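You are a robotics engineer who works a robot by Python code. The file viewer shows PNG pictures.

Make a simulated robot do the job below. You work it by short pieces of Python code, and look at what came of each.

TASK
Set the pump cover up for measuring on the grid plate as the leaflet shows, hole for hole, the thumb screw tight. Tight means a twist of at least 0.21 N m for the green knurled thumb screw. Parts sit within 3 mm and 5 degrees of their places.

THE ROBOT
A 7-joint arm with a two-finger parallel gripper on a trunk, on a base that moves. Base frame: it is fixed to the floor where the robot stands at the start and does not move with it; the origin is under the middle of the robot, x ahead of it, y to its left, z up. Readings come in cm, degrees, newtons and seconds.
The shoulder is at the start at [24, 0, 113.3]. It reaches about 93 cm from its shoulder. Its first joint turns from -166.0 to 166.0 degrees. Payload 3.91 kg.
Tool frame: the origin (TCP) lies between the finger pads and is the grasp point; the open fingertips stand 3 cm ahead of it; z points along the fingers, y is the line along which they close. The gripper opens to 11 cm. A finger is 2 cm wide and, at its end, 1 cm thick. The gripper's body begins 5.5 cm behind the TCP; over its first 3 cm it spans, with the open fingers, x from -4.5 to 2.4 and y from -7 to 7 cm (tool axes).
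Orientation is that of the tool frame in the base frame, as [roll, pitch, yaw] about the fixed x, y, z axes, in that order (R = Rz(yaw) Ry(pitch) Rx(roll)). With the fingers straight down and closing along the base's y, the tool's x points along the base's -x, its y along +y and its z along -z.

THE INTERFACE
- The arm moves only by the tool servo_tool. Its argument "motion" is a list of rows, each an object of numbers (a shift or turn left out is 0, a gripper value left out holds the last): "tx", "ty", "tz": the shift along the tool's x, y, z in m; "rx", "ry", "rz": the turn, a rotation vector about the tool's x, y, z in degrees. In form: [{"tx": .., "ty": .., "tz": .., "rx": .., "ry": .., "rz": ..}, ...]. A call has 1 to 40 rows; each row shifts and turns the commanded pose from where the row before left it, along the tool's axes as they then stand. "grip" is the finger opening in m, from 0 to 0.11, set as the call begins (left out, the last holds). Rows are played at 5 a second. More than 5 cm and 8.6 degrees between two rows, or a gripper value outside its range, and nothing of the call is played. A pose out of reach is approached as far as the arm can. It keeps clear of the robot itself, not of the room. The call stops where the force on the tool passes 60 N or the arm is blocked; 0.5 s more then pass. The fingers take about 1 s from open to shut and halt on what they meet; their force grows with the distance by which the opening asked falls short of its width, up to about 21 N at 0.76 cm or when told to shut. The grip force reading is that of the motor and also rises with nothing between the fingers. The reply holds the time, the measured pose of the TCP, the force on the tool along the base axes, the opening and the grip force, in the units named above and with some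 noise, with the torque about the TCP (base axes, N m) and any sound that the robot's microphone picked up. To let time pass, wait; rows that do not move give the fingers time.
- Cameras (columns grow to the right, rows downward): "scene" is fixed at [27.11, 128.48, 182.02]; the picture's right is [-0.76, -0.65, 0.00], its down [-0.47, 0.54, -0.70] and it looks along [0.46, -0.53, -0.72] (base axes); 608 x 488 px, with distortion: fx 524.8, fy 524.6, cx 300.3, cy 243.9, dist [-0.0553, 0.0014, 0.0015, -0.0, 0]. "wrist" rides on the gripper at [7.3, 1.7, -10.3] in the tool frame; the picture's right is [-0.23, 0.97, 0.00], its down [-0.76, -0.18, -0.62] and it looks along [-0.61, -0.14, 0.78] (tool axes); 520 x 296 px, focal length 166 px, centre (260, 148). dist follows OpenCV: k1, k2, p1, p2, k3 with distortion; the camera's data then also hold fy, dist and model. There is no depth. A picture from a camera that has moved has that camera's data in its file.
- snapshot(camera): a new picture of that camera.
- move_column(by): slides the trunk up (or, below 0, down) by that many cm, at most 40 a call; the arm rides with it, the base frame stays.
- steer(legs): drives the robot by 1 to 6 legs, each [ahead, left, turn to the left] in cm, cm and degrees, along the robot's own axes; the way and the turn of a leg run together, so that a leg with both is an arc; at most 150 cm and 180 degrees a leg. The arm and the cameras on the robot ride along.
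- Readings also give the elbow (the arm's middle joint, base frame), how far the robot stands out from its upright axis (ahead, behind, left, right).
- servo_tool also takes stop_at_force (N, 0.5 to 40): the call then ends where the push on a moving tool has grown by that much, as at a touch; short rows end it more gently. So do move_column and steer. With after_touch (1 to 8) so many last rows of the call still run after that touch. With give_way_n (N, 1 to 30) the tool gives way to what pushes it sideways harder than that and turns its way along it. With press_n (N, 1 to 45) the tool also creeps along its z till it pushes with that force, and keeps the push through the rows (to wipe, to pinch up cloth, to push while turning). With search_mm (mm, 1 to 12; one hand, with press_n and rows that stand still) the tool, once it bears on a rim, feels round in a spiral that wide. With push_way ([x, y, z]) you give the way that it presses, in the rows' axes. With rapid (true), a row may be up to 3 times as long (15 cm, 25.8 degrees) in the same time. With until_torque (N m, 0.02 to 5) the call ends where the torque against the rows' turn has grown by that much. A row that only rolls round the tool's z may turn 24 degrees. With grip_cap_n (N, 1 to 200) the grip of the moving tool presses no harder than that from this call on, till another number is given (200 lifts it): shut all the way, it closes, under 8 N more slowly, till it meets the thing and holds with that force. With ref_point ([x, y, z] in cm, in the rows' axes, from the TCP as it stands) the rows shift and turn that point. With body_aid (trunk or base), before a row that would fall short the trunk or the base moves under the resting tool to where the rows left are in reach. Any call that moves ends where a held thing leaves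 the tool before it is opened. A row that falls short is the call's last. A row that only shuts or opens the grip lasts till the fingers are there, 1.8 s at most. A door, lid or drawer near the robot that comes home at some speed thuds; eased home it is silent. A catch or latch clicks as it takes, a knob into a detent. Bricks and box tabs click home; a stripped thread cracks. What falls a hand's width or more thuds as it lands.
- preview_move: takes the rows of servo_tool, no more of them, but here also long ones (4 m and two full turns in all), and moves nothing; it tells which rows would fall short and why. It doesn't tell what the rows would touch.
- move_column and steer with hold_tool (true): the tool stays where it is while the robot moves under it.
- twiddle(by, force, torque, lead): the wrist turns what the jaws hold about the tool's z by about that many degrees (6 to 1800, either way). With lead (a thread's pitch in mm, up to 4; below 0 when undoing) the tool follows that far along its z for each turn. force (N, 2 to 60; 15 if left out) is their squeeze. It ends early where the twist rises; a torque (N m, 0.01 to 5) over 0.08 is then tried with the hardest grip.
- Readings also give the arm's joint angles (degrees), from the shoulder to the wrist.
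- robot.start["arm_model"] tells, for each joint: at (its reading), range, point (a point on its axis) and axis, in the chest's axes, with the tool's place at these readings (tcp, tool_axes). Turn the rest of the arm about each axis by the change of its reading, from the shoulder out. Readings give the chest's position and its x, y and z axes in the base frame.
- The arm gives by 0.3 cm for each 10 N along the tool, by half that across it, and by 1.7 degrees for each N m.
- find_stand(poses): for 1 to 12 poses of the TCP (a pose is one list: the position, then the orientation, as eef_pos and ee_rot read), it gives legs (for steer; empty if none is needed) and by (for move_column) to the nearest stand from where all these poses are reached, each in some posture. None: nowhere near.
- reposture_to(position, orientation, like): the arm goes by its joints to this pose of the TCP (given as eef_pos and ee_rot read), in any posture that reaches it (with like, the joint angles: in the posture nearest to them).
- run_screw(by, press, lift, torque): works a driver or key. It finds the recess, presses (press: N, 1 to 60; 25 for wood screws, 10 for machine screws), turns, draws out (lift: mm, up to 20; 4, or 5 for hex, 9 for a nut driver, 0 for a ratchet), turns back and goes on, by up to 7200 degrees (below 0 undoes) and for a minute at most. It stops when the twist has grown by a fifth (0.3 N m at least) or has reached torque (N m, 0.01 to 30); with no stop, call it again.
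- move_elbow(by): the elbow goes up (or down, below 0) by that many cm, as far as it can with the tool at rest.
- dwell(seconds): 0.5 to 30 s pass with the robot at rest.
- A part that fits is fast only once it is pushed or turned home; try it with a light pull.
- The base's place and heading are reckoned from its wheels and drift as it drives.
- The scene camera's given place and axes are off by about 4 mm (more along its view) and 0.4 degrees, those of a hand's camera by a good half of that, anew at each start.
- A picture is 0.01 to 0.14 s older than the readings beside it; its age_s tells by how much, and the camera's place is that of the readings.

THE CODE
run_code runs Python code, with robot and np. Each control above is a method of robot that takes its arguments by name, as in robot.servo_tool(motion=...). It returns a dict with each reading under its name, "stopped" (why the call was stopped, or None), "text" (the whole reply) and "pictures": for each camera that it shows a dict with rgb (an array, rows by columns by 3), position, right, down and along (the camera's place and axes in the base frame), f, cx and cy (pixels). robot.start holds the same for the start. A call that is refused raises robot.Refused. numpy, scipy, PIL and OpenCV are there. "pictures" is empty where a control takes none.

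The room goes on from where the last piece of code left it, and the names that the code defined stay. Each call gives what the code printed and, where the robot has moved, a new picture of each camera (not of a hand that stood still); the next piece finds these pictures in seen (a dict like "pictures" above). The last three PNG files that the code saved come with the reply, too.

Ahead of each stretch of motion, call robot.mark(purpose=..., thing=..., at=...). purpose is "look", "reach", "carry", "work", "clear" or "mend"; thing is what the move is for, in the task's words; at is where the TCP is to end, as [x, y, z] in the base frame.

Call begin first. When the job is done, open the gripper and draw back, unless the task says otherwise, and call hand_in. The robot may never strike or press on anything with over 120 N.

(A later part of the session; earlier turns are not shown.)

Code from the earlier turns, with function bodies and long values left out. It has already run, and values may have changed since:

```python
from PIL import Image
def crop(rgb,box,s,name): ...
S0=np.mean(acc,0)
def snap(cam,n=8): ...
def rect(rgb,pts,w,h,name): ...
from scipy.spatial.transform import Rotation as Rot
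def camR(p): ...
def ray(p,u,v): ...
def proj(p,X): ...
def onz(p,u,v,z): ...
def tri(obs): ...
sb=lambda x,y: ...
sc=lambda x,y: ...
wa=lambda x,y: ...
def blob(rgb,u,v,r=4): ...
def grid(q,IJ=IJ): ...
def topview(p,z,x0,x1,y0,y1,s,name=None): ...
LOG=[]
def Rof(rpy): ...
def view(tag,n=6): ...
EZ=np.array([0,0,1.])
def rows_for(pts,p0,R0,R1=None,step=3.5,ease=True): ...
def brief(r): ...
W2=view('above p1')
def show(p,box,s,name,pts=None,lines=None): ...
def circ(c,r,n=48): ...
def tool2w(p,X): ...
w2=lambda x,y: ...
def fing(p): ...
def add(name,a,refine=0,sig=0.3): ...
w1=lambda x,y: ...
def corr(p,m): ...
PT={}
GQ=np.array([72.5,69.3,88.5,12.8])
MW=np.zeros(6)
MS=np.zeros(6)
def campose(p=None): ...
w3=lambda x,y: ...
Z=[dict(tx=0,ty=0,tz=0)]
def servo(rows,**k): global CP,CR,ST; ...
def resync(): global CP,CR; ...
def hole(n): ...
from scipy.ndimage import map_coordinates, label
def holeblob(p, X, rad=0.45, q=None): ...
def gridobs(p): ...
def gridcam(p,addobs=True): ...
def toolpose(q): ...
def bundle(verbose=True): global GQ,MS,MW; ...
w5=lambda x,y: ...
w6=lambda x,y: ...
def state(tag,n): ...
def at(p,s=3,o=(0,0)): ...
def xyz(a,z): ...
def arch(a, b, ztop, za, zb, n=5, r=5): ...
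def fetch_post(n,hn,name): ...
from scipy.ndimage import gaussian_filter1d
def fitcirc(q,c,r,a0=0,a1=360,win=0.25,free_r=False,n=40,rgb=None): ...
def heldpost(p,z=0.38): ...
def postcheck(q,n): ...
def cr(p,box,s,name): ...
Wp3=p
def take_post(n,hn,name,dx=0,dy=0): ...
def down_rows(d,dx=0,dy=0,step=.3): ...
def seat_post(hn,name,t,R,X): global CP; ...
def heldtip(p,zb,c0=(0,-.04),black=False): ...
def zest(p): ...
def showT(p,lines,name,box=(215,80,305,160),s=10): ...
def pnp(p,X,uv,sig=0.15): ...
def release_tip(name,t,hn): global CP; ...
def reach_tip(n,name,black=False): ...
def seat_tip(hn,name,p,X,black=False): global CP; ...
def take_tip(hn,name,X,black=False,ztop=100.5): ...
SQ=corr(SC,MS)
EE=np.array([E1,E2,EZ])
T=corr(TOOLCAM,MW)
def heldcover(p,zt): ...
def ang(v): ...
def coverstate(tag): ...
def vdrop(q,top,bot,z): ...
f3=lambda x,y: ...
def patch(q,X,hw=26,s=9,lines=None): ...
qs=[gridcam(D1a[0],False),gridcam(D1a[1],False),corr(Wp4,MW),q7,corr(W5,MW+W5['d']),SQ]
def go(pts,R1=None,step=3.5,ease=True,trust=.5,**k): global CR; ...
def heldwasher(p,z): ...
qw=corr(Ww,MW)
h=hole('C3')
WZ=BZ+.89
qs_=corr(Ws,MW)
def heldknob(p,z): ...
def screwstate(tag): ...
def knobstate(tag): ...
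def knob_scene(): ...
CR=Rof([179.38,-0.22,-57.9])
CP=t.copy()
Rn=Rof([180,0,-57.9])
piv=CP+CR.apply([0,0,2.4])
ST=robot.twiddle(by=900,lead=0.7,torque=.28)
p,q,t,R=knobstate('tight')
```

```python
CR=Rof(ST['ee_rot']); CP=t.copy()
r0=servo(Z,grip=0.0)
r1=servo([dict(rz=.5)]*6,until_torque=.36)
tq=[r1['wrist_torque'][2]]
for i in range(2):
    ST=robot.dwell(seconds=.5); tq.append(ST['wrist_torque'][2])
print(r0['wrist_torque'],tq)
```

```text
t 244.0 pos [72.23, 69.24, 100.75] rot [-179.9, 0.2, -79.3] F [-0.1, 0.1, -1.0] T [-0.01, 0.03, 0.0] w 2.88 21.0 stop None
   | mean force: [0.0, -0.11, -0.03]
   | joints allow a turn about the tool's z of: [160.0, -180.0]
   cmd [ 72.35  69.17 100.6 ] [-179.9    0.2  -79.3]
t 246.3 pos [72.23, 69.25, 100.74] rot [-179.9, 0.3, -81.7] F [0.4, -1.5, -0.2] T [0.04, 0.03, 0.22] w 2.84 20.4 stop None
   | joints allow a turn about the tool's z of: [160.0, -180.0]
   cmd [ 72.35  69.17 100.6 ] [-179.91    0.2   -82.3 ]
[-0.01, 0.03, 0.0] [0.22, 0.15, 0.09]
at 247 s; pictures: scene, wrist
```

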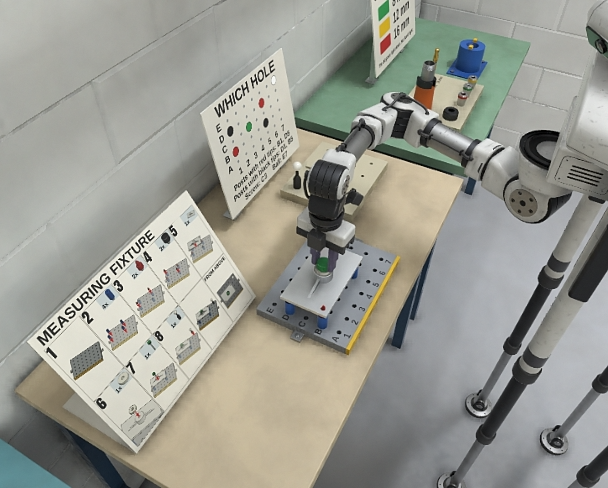

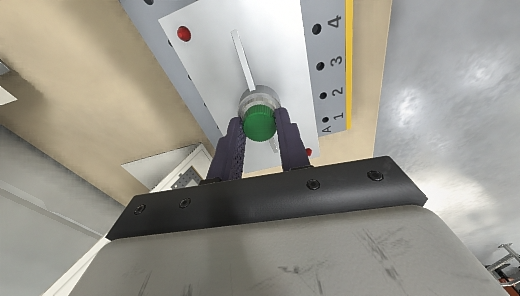

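```python
pa=LOG[-1]; pb=view('nipped',12); print(pa['tag'],pa['rot'],pb['rot'])
def knurl(p):
    c=fitcirc(T,[0,0,1.87],1.5,120,250,rgb=p['rgb'],win=.35)[0]; c2=fitcirc(T,[0,0,3.27],1.5,-45,65,rgb=p['rgb'],win=.35)[0]; c=(c+c2)/2
    th=np.arange(-35,61,.5); out=[]
    for z in np.arange(2.25,3.0,.1):
        uv=proj(T,np.c_[c[0]+1.5*np.cos(np.radians(th)),c[1]+1.5*np.sin(np.radians(th)),z+0*th]); out.append(map_coordinates(p['rgb'][:,:,1],[uv[:,1],uv[:,0]],order=3))
    s=np.mean(out,0); s=(s-gaussian_filter1d(s,16))*np.hanning(len(s)); N=np.arange(20,70); F=np.array([(s*np.exp(-1j*n*np.radians(th))).sum() for n in N])
    return c,N,F
ca,N,Fa=knurl(pa); cb,N,Fb=knurl(pb); k=np.argmax(abs(Fa)*abs(Fb)); print(ca,cb,N[k],abs(Fa[k]),abs(Fb[k]),'shift in hand frame, deg',-np.degrees(np.angle(Fb[k]/Fa[k]))/N[k])
ims=[np.array(Image.fromarray(np.clip(p['rgb'][95:145,235:285]*1.6,0,255).astype(np.uint8)).resize((700,700),Image.BICUBIC)) for p in(pa,pb)]
Image.fromarray(np.hstack(ims)).save('a.png')
```

```text
tight [-179.9    0.2  -79.3] [-179.9    0.4  -81.8]
[-0.04  0.02  2.57] [-0.04  0.02  2.57] 47 222.25542828196288 173.8003433873823 shift in hand frame, deg -0.7099770463697258
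at 247 s; pictures: a.png
```

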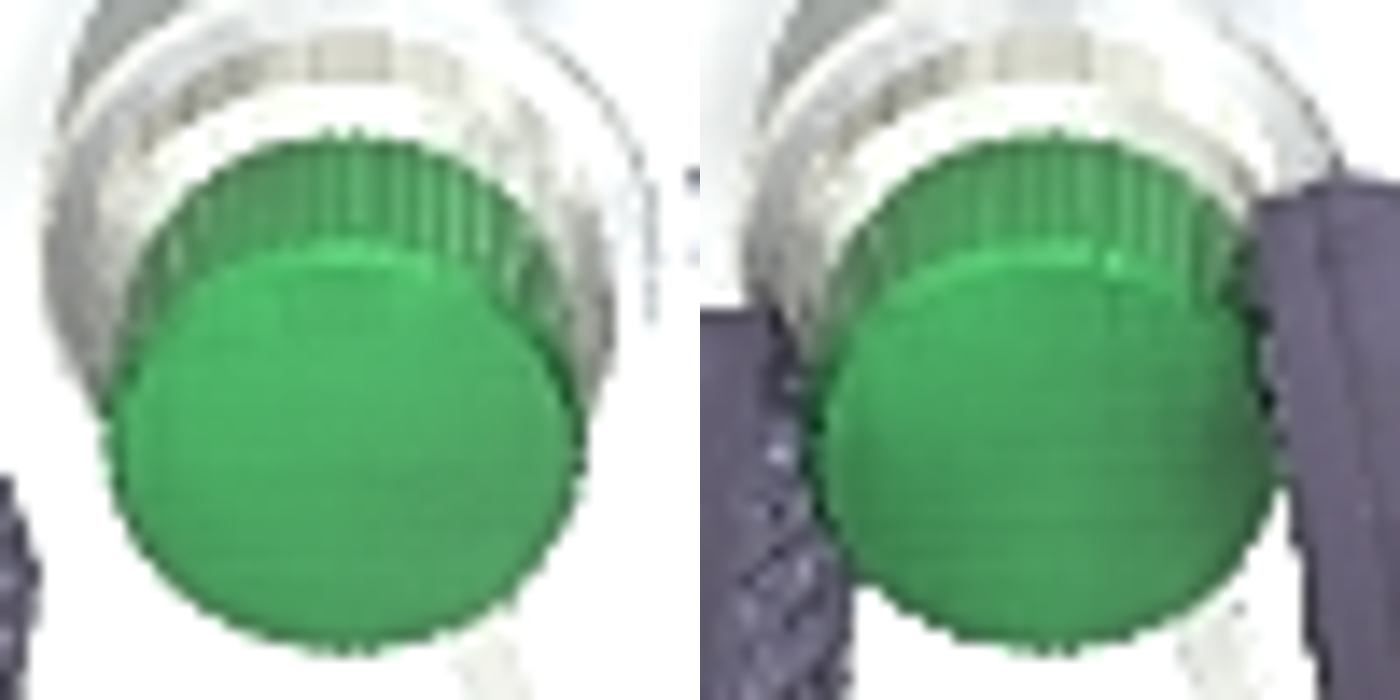

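```python
r1=servo([dict(rz=1.0)]*15,until_torque=.23)
pc=view('nipped2',12); cc,N,Fc=knurl(pc); print(pc['rot'],'shift in hand frame, deg',-np.degrees(np.angle(Fc[k]/Fb[k]))/N[k])
```

```text
t 249.7 pos [72.23, 69.27, 100.74] rot [-179.9, 0.2, -86.2] F [-1.0, 0.1, 0.3] T [0.05, 0.01, -0.18] w 2.84 21.0 stop stopped in row 6: the torque grew by the amount asked; the commanded pose is now the measured one
   | joints allow a turn about the tool's z of: [160.0, -180.0]
   | stopped in row 6: the torque grew by the amount asked; the commanded pose is now the measured one
   cmd [ 72.31  69.23 100.61] [-179.97    0.22  -97.3 ]
[-179.9    0.2  -86.2] shift in hand frame, deg -0.1310917398518412
at 250 s; pictures: scene, wrist
```

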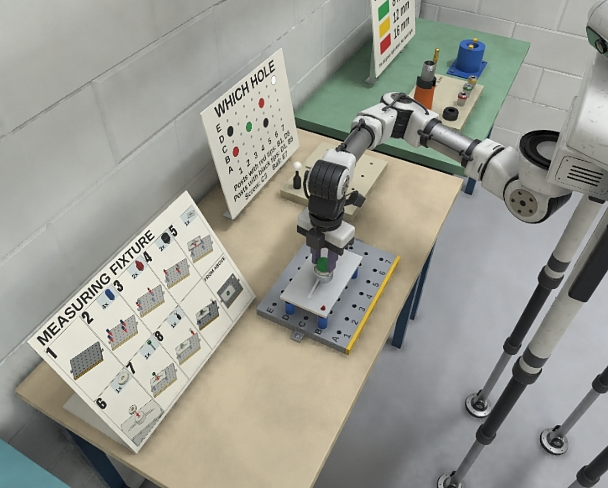

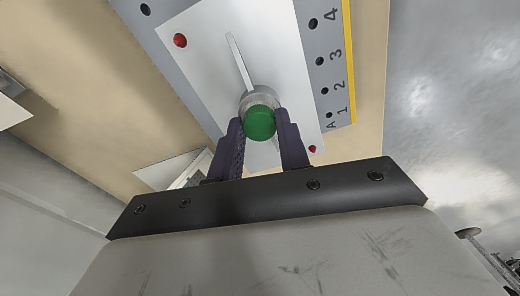

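```python
CR=Rof(ST['ee_rot'])
robot.mark(purpose='clear',thing='green knurled thumb screw',at=list(map(float,xyz(CP,105))))
servo(Z,grip=0.05)
pd=view('screw released',12); cd,N,Fd=knurl(pd); print(pd['rot'],'shift in hand frame, deg',-np.degrees(np.angle(Fd[k]/Fc[k]))/N[k]); knob_scene()
B=PT['ball']; print(B)
def sph(q,c,r):
    d=c-q['position']; d/=np.linalg.norm(d); u=np.cross(d,EZ); u/=np.linalg.norm(u); v=np.cross(d,u); t=np.linspace(0,2*np.pi,48)[:,None]; return c+r*(np.cos(t)*u+np.sin(t)*v)
Q=[qw,qs_,corr(Wp3,MW),qs[0],corr(W2,MW+W2['d']),SQ]
ims=[patch(k_,xyz(B,93.3),hw,s,lines=[sph(k_,B,1.25),circ(xyz(B,88.78),1.1),circ(xyz(B,92.2),1.1),circ(xyz(B,93.3),.4)]) for k_,(hw,s) in zip(Q,[(60,4),(60,4),(60,4),(40,6),(30,8),(20,12)])]
Image.fromarray(np.vstack([np.hstack(ims[:3]),np.hstack(ims[3:])])).save('a.png')
```

```text
t 250.7 pos [72.23, 69.27, 100.74] rot [-179.9, 0.2, -86.2] F [0.5, -1.1, -0.7] T [0.01, -0.06, 0.0] w 4.99 0.0 stop None
   | mean force: [-0.16, 0.23, 0.01]
   | joints allow a turn about the tool's z of: [160.0, -180.0]
   cmd [ 72.31  69.23 100.61] [-179.9    0.2  -86.2]
[-179.9    0.2  -86.2] shift in hand frame, deg -0.33103352930283164
scene: knob top [ 0.01  0.01 10.47] knob bottom [-0.   -0.    9.13]
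[101.01  45.54  96.16]
at 251 s; pictures: scene, wrist, t.png, a.png
```

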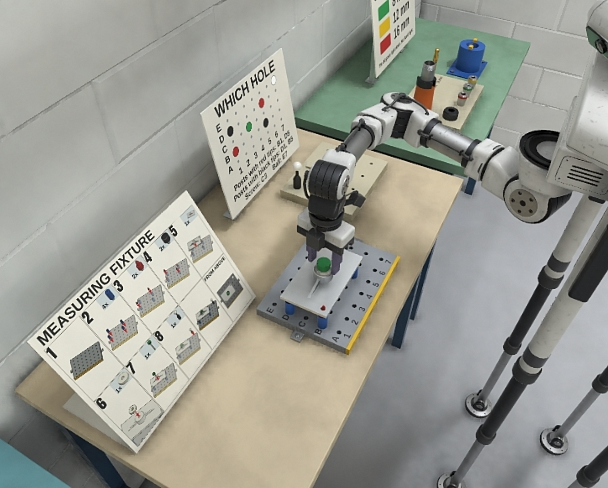

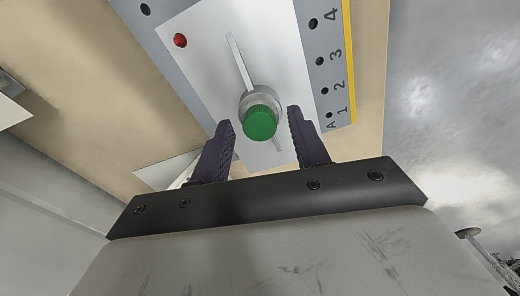

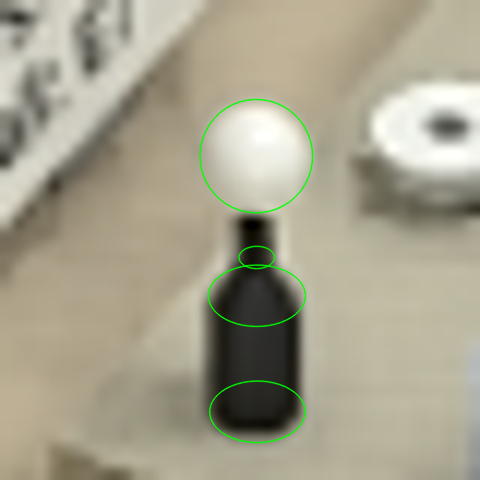

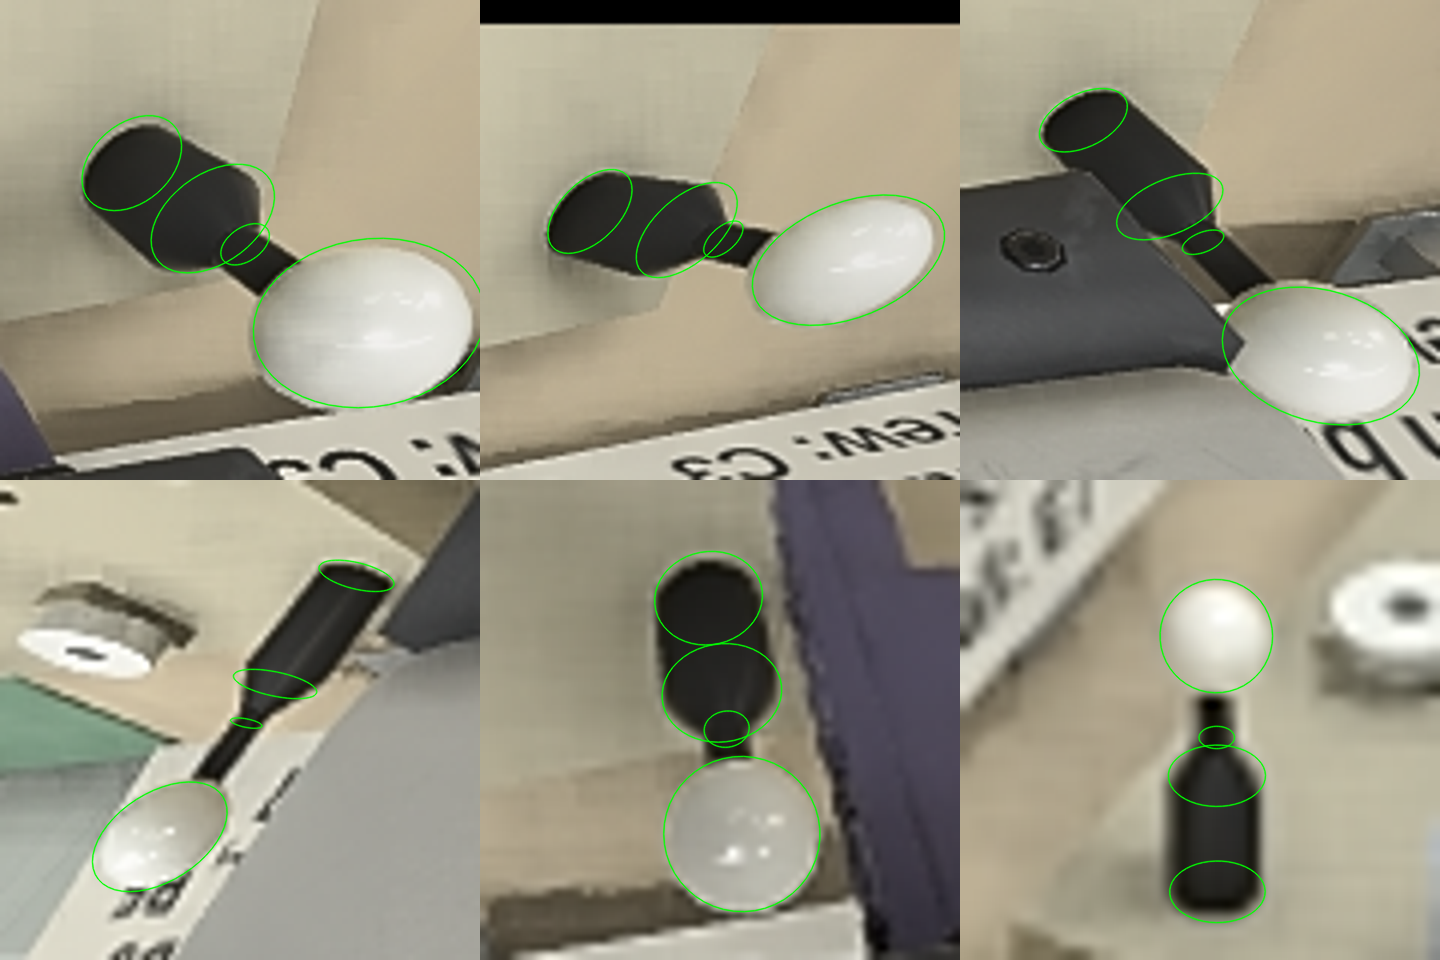

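```python
B=np.array([101.08,45.5,96.15]); Rv=Rof([180,0,-166.6+30]); RB=Rv*Rot.from_rotvec(np.radians([0,-25,0])); print(EE@RB.apply([0,0,1]),EE@RB.apply([1,0,0]))
G=np.array([0,0,1.9]); tg=xyz(B,90.9)-RB.apply(G)
robot.mark(purpose='reach',thing='ball post',at=list(map(float,tg)))
path=arch(CP,tg+4*EZ,105.5,103.3,102)
print(robot.preview_move(motion=rows_for(path,CP,CR,RB,4))['text'])
# rise clear of the knob first, then turn on the way
rows=[dict(tz=-.008),dict(tz=-.018)]; P1=CP+CR.apply([0,0,-2.6])
rows+=rows_for(arch(P1,tg+4*EZ,105.5,103.3,102),P1,CR,RB,4)
r=servo(rows); print(r['joint angles'],r['elbow'])
p=view('above ball'); q=corr(p,MW)
show(q,(0,0,520,296),3,'a.png',lines=[sph(q,B,1.2),circ(xyz(B,88.78),1.),circ(xyz(B,92),1.)]+fing(p))
```

```text
[ 0.37  0.21 -0.91] [-0.78 -0.45 -0.42]
every row is in reach
t 254.8 pos [100.45, 45.27, 96.52] rot [-180.0, 25.3, -136.3] F [-0.2, -0.4, 0.3] T [0.01, -0.05, 0.02] w 4.99 0.1 stop None
   | joints allow a turn about the tool's z of: [180.0, -180.0]
   cmd [100.5   44.95  96.62] [-180.    25.  -136.6]
[59.4, 78.7, -78.3, 102.4, 76.7, -78.9, 10.5] [71.24, 12.78, 107.38]
at 255 s; pictures: scene, wrist, a.png
```

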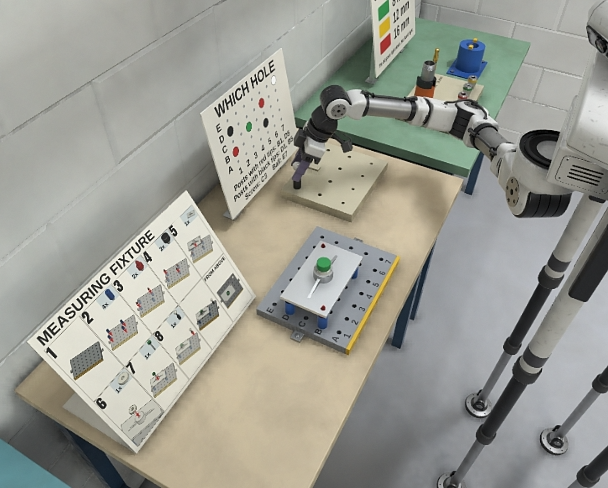

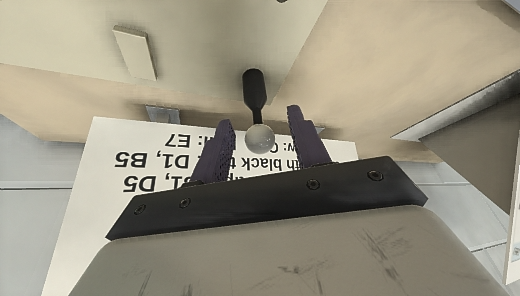

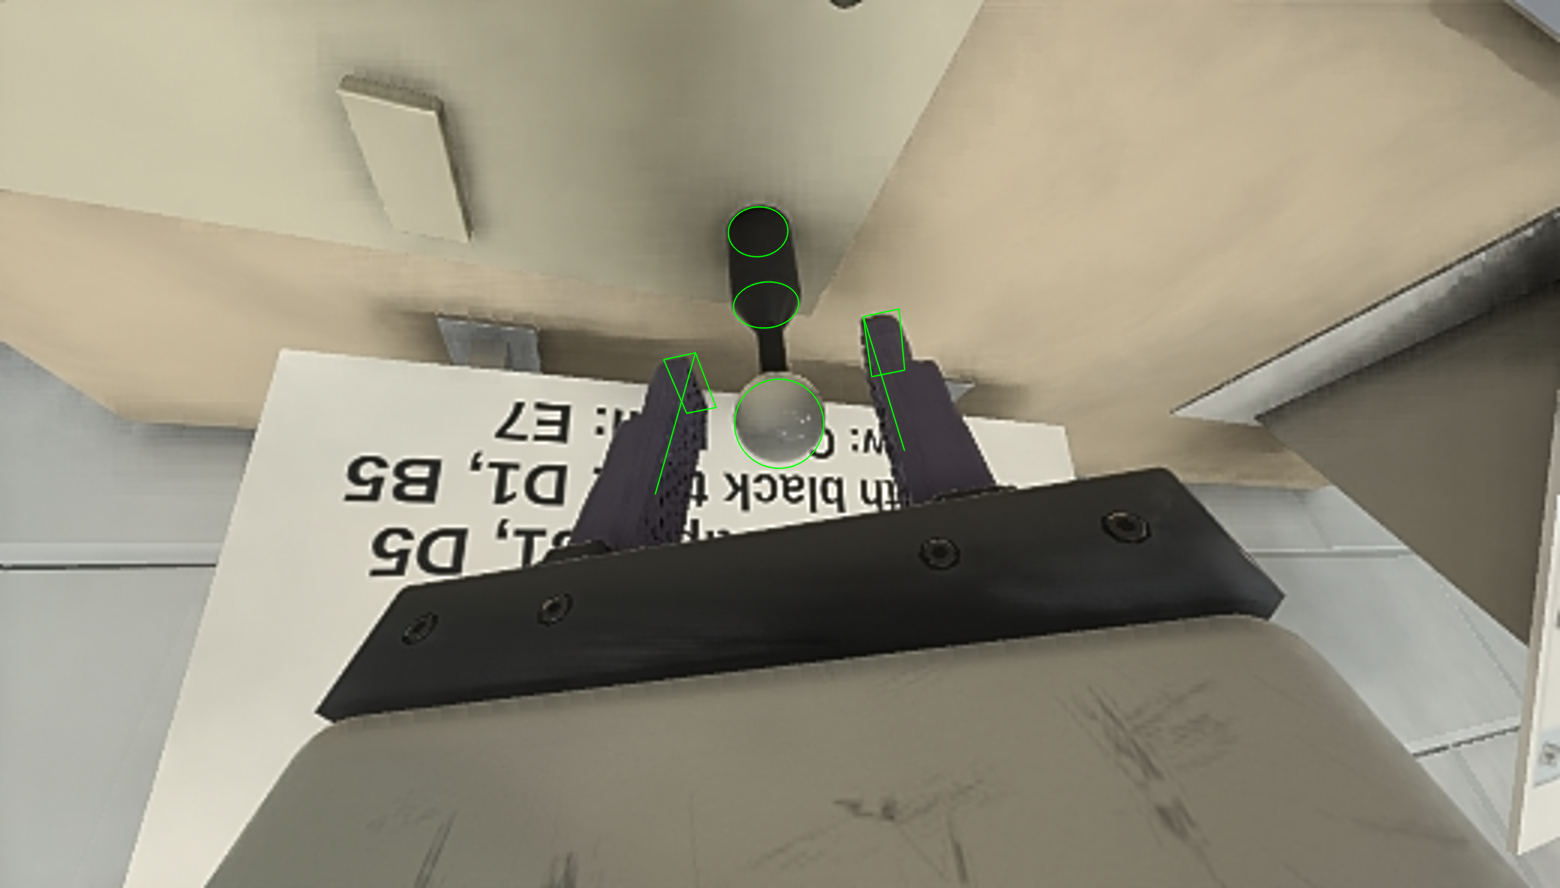

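```python
t,R=toolpose(q); print(t)
def foot(q,z,c0): return fitcirc(q,xyz(c0,z),1.0,150,295,win=.35)
c=foot(q,88.78,B); print(c); CP=t.copy()
go([xyz(c[0],90.9)-RB.apply(G)],RB,step=1.8)
p=view('at ball'); q=corr(p,MW); t,R=toolpose(q); z=zest(p); c=foot(q,88.78+t[2]-z,B); XF=R.inv().apply(c[0]-t); print(t,z,c,'foot in tool',XF,'want',G+R.inv().apply(-2.12*EZ))
show(q,(200,50,320,190),7,'a.png',lines=[sph(q,c[0]+7.37*EZ,1.2),circ(c[0],1.),circ(c[0]+3.2*EZ,1.)])
```

```text
[100.65  45.18  96.34]
(array([101.02,  45.49,  88.78]), 1.0, 0.021)
t 255.8 pos [100.22, 44.87, 92.85] rot [-180.0, 25.3, -136.2] F [-1.1, -1.0, 0.9] T [-0.02, 0.04, 0.01] w 4.99 0.2 stop None
   | joints allow a turn about the tool's z of: [190.0, -180.0]
   cmd [100.43  44.94  92.62] [-180.    25.  -136.6]
[100.39  44.85  92.76] 92.74256211997631 (array([101.06,  45.51,  88.79]), 1.0, 0.021) foot in tool [0.83 0.01 3.99] want [0.9  0.   3.82]
at 256 s; pictures: scene, wrist, a.png
```

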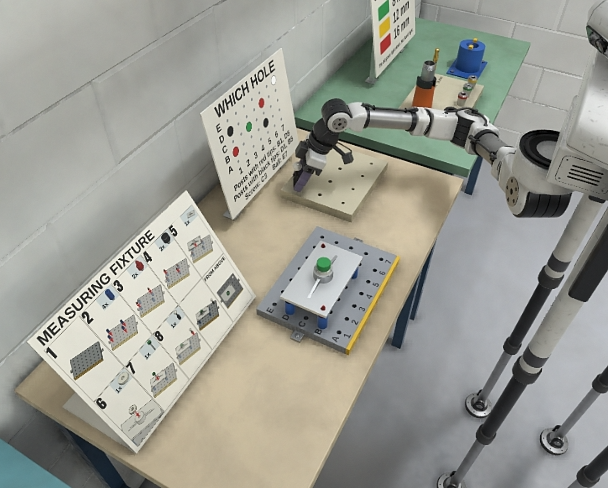

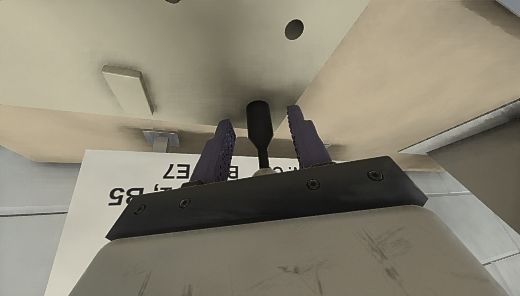

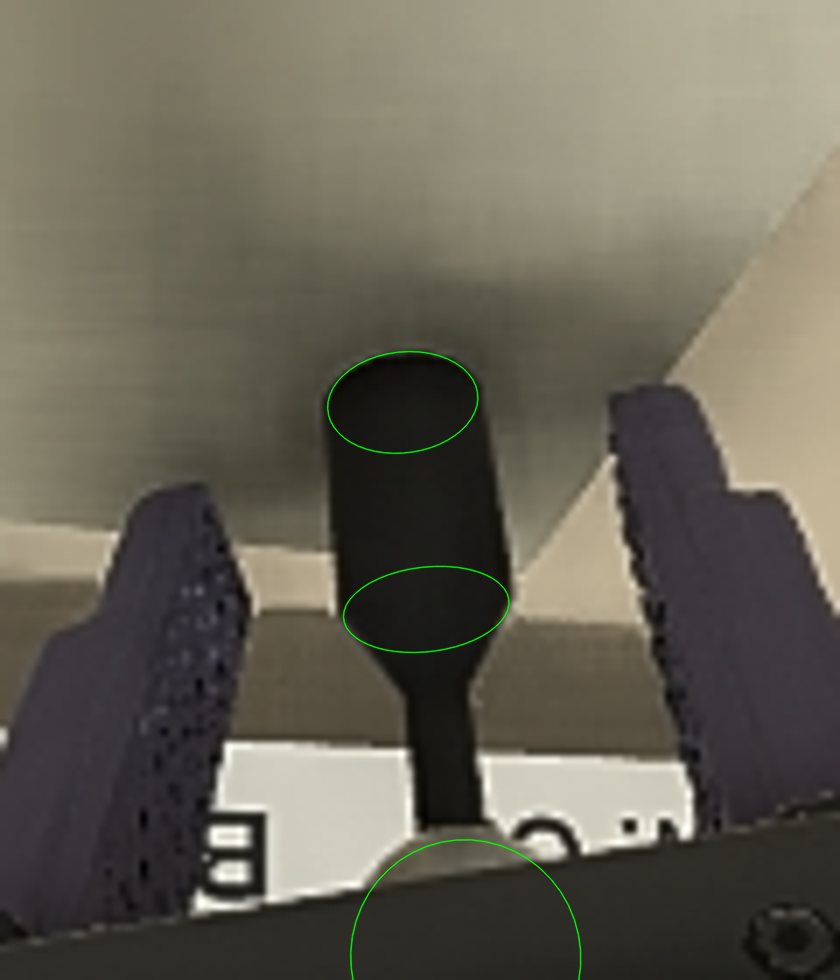

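```python
resync()
servo([dict(tz=.0015)]+Z*3,grip=0.0)
if ST['grip_force']<19: servo(Z,grip=0.0)
p=view('gripped ball'); Wb=p; q=corr(p,MW); t,R=toolpose(q); z=zest(p)
def foot(q,z,c0): return fitcirc(q,xyz(c0,z),1.05,160,290,win=.3)
c=foot(q,88.78+t[2]-z,B); XF=R.inv().apply(c[0]-t); AX=Rof(p['rot']).inv().apply(EZ); print(t,z,c,'foot in tool',XF,AX)
assert 1.8<ST['grip_width']<2.25
h7=hole('E7'); RG=Rof(p['rot']); tg=h7-RG.apply(XF)
robot.mark(purpose='carry',thing='ball post to hole E7',at=list(map(float,tg)))
path=arch(CP,tg+2.4*EZ,98.5,96,96.5)
print(robot.preview_move(motion=rows_for(path+[tg],CP,RG,RG,3))['text'])
go(path,RG,step=3,trust=1); print(ST['joint angles'],ST['elbow'])
def ballstate(tag):
    p=view(tag); q=gridcam(p,False); t,R=toolpose(q); F=t+R.apply(XF); c=foot(q,F[2],F); print('tcp',t,R.as_euler('xyz',degrees=True),'foot minus E7',F-h7,'fitted',c[0]-h7)
    show(q,(0,0,520,296),3,'a.png',lines=[circ(F,1.05),circ(F+3.2*EZ,1.05)],pts=grid([*GQ,4]))
    Sq=corr(snap('scene'),MS); show(Sq,(295,180,350,245),14,'b.png',pts=[h7+k_*EZ for k_ in(0,1,2,3,4,6,8,10,12)],lines=[sph(Sq,F+7.37*EZ,1.2),circ(F,1.05)])
    return p,q,t,R,F
p,q,t,R,F=ballstate('ball above')
```

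```text
t 256.7 pos [100.39, 45.03, 92.76] rot [-179.9, 25.0, -136.4] F [-0.3, -0.2, -0.6] T [-0.01, -0.03, 0.01] w 2.09 21.2 stop None
   | mean force: [-0.15, -0.16, -0.17]
   | joints allow a turn about the tool's z of: [190.0, -180.0]
   cmd [100.35  44.9   92.67] [-180.    25.  -136.6]
[100.59  44.96  92.71] 92.713002242809 (array([101.3 ,  45.64,  88.78]), 1.05, 0.011) foot in tool [0.76 0.   3.98] [-0.42 -0.   -0.91]
every row is in reach
t 259.7 pos [83.07, 54.89, 94.7] rot [-179.9, 25.0, -136.4] F [0.1, -0.5, -1.2] T [0.0, 0.0, 0.01] w 2.09 21.2 stop None
   | joints allow a turn about the tool's z of: [150.0, -230.0]
   cmd [83.08 54.82 94.59] [-179.9   25.  -136.4]
[57.3, 77.6, -84.4, 132.2, 67.5, -84.0, 42.4] [71.7, 14.13, 105.88]
pnp n 5 rms 0.07 [ 0.03 -0.04 -0.02  0.01  0.04 -0.  ]
tcp [83.2  54.81 94.67] [ 179.99   24.74 -136.26] foot minus E7 [ 0.1  -0.02  2.48] fitted [ 0.1  -0.03  2.48]
at 260 s; pictures: scene, wrist, a.png, b.png
```

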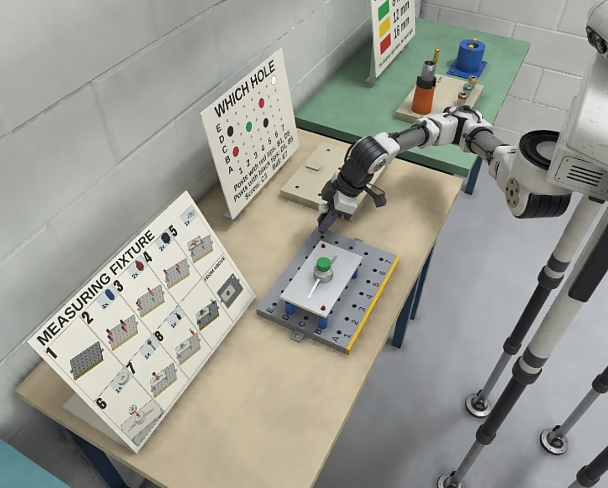

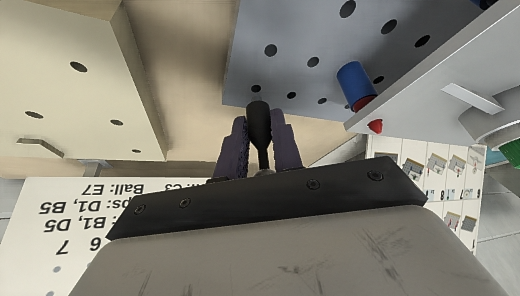

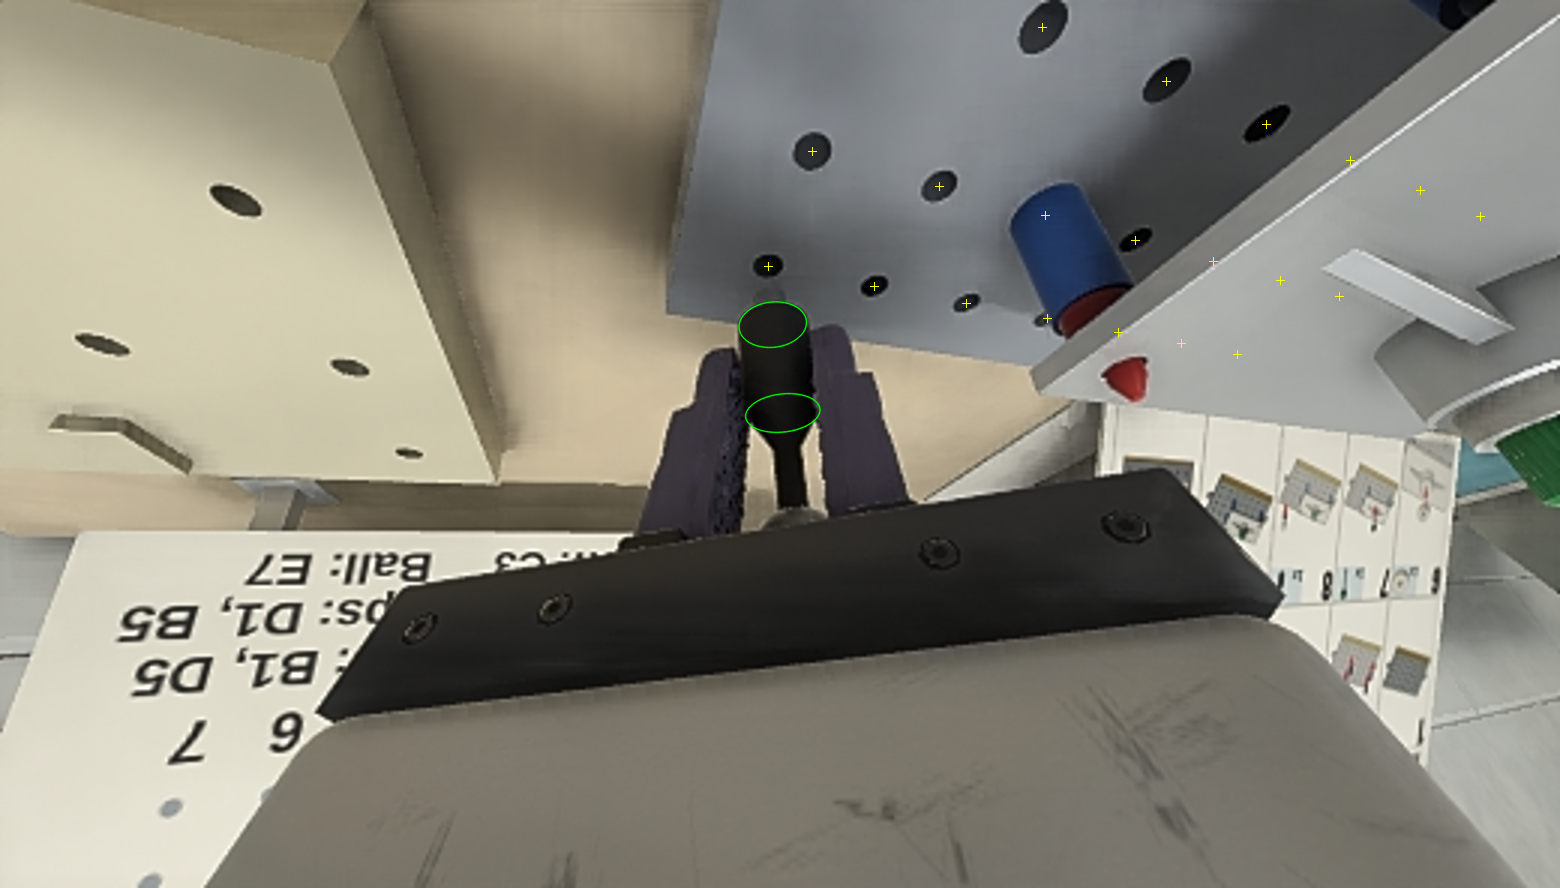

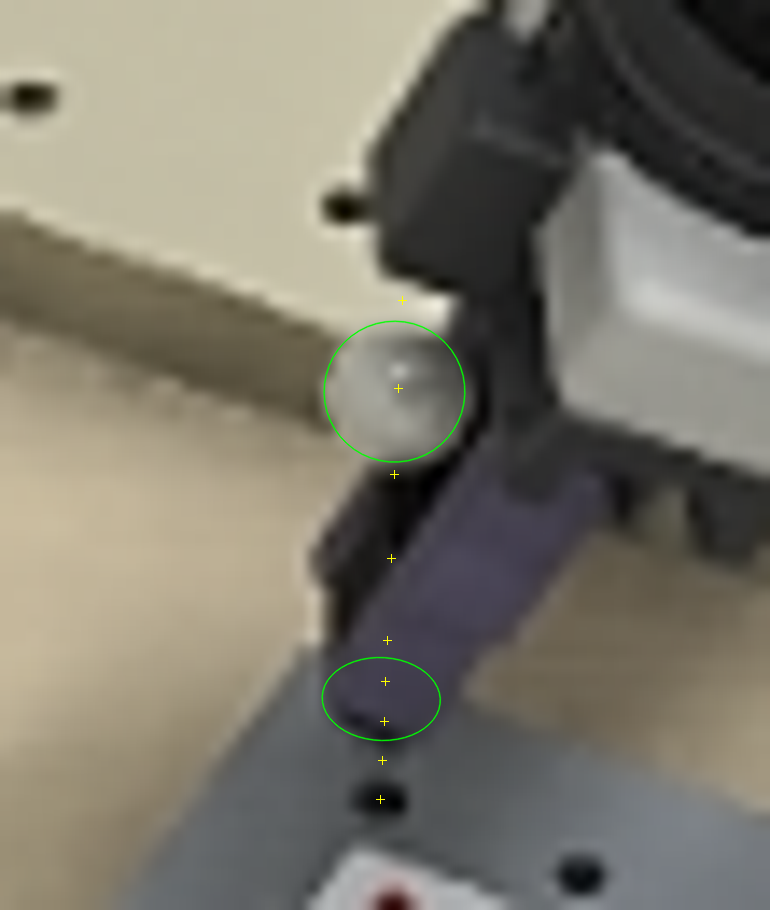

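```python
CP=t.copy(); e=h7-F
robot.mark(purpose='work',thing='ball post, pressed into E7',at=list(map(float,t+e)))
go([t+[.85*e[0],.85*e[1],-.4],t+[.85*e[0],.85*e[1],e[2]-.4]],None,step=.25,ease=False,stop_at_force=12)
p,q,t,R,F=ballstate('ball in')
```

```text
t 262.4 pos [83.04, 54.9, 92.17] rot [-179.9, 25.1, -136.3] F [-0.1, -0.4, 4.5] T [0.0, 0.02, -0.01] w 2.09 20.8 stop None
   | joints allow a turn about the tool's z of: [150.0, -230.0]
   cmd [83.11 54.82 91.79] [-179.9   25.  -136.4]
pnp n 4 rms 0.09 [-0.03  0.01 -0.08 -0.12  0.1  -0.02]
tcp [83.16 54.85 92.05] [ 180.     25.16 -136.22] foot minus E7 [ 0.08  0.05 -0.13] fitted [ 0.08  0.04 -0.13]
at 262 s; pictures: scene, wrist, a.png, b.png
```

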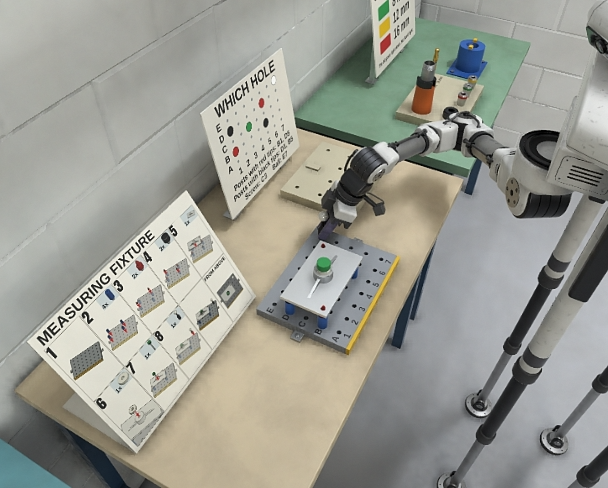

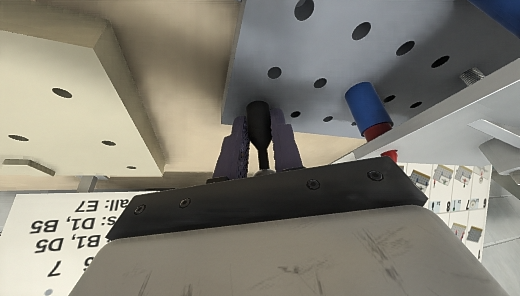

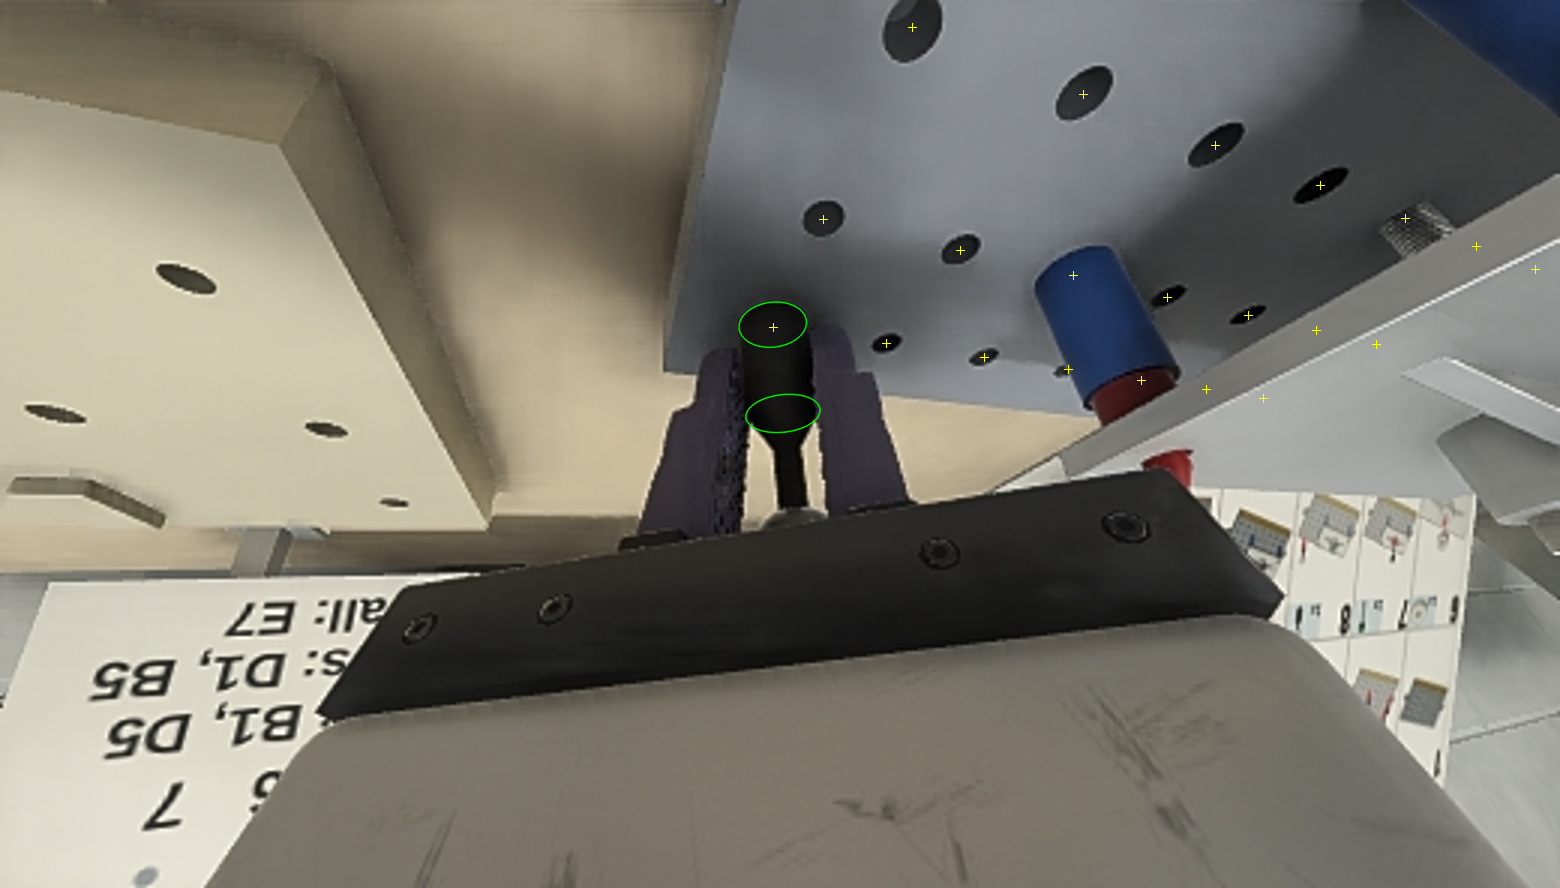

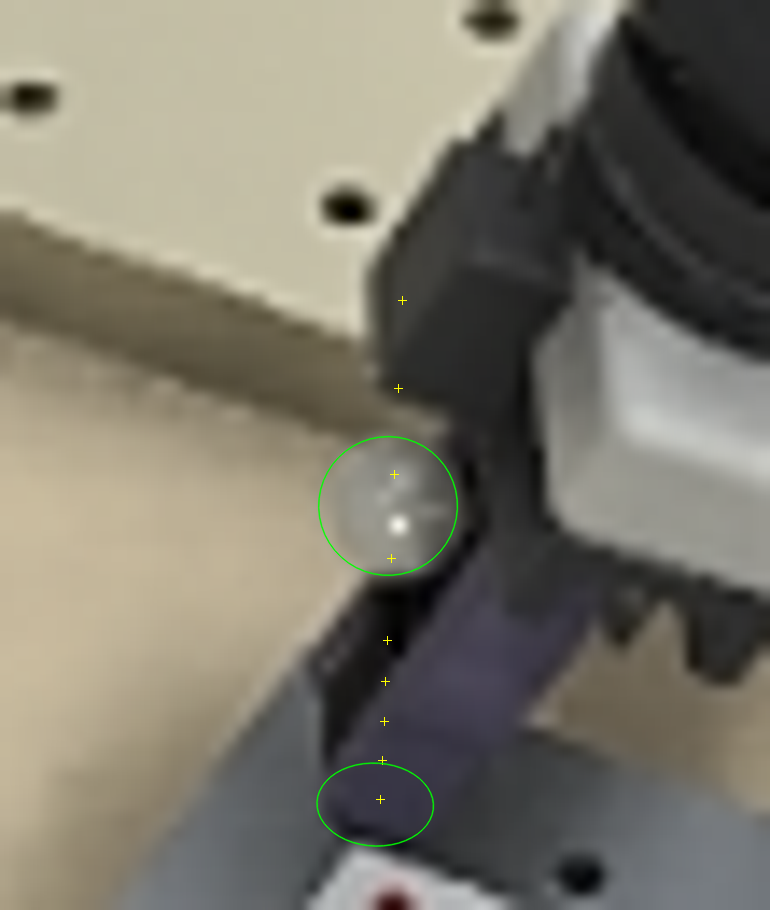

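```python
end=np.array([74,42,112.]); robot.mark(purpose='clear',thing='ball post',at=list(map(float,end)))
d=RG.inv().apply([0,0,.0025]); servo([dict(tx=d[0],ty=d[1],tz=d[2])]+Z*3,grip=0.055)
assert ST['grip_width']>4.8
resync(); path=[CP+RG.apply([0,0,-9]),end]
print(robot.preview_move(motion=rows_for(path,CP,RG,RG,3.5))['text'])
go(path,None,step=3.5,trust=1)
p=view('final',10); q=gridcam(p,False); Sq=corr(snap('scene',12),MS)
def L(q): return [sph(q,h7+7.3*EZ,1.2),circ(h7,1.05),circ(xyz(h,WZ),1.8),circ(h+10.45*EZ,1.5)]+[circ(hole(n),1.1) for n in('B1','D1','B5','D5')]+[circ(hole(n)+5.92*EZ,.52) for n in('B1','D5')]
show(Sq,(250,200,410,360),8,'a.png',lines=L(Sq))
u,v=proj(q,(h+h7)/2+3*EZ)[0]; show(q,(200,0,480,170),5,'b.png',lines=L(q))
D=np.abs(Sq['rgb']-S0).mean(2); Image.fromarray(np.clip(D*6,0,255).astype(np.uint8)).resize((1216,976)).save('c.png')
```

```text
t 263.3 pos [83.05, 54.9, 92.16] rot [-179.9, 25.1, -136.3] F [0.3, -0.4, 0.1] T [-0.01, -0.03, 0.02] w 5.49 0.0 stop None
   | mean force: [0.29, -0.1, 0.11]
   | joints allow a turn about the tool's z of: [150.0, -230.0]
   cmd [83.11 54.82 92.04] [-179.9   25.  -136.4]
every row is in reach
t 265.8 pos [73.98, 41.93, 112.01] rot [179.9, 25.0, -136.3] F [0.0, -0.2, -0.4] T [0.02, 0.02, 0.04] w 5.49 0.1 stop None
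   | joints allow a turn about the tool's z of: [140.0, -210.0]
   cmd [ 74.  42. 112.] [-179.9   25.1 -136.3]
pnp n 12 rms 0.08 [ 0.05  0.03 -0.06 -0.13  0.08  0.01]
at 266 s; pictures: scene, wrist, a.png, b.png, c.png
```

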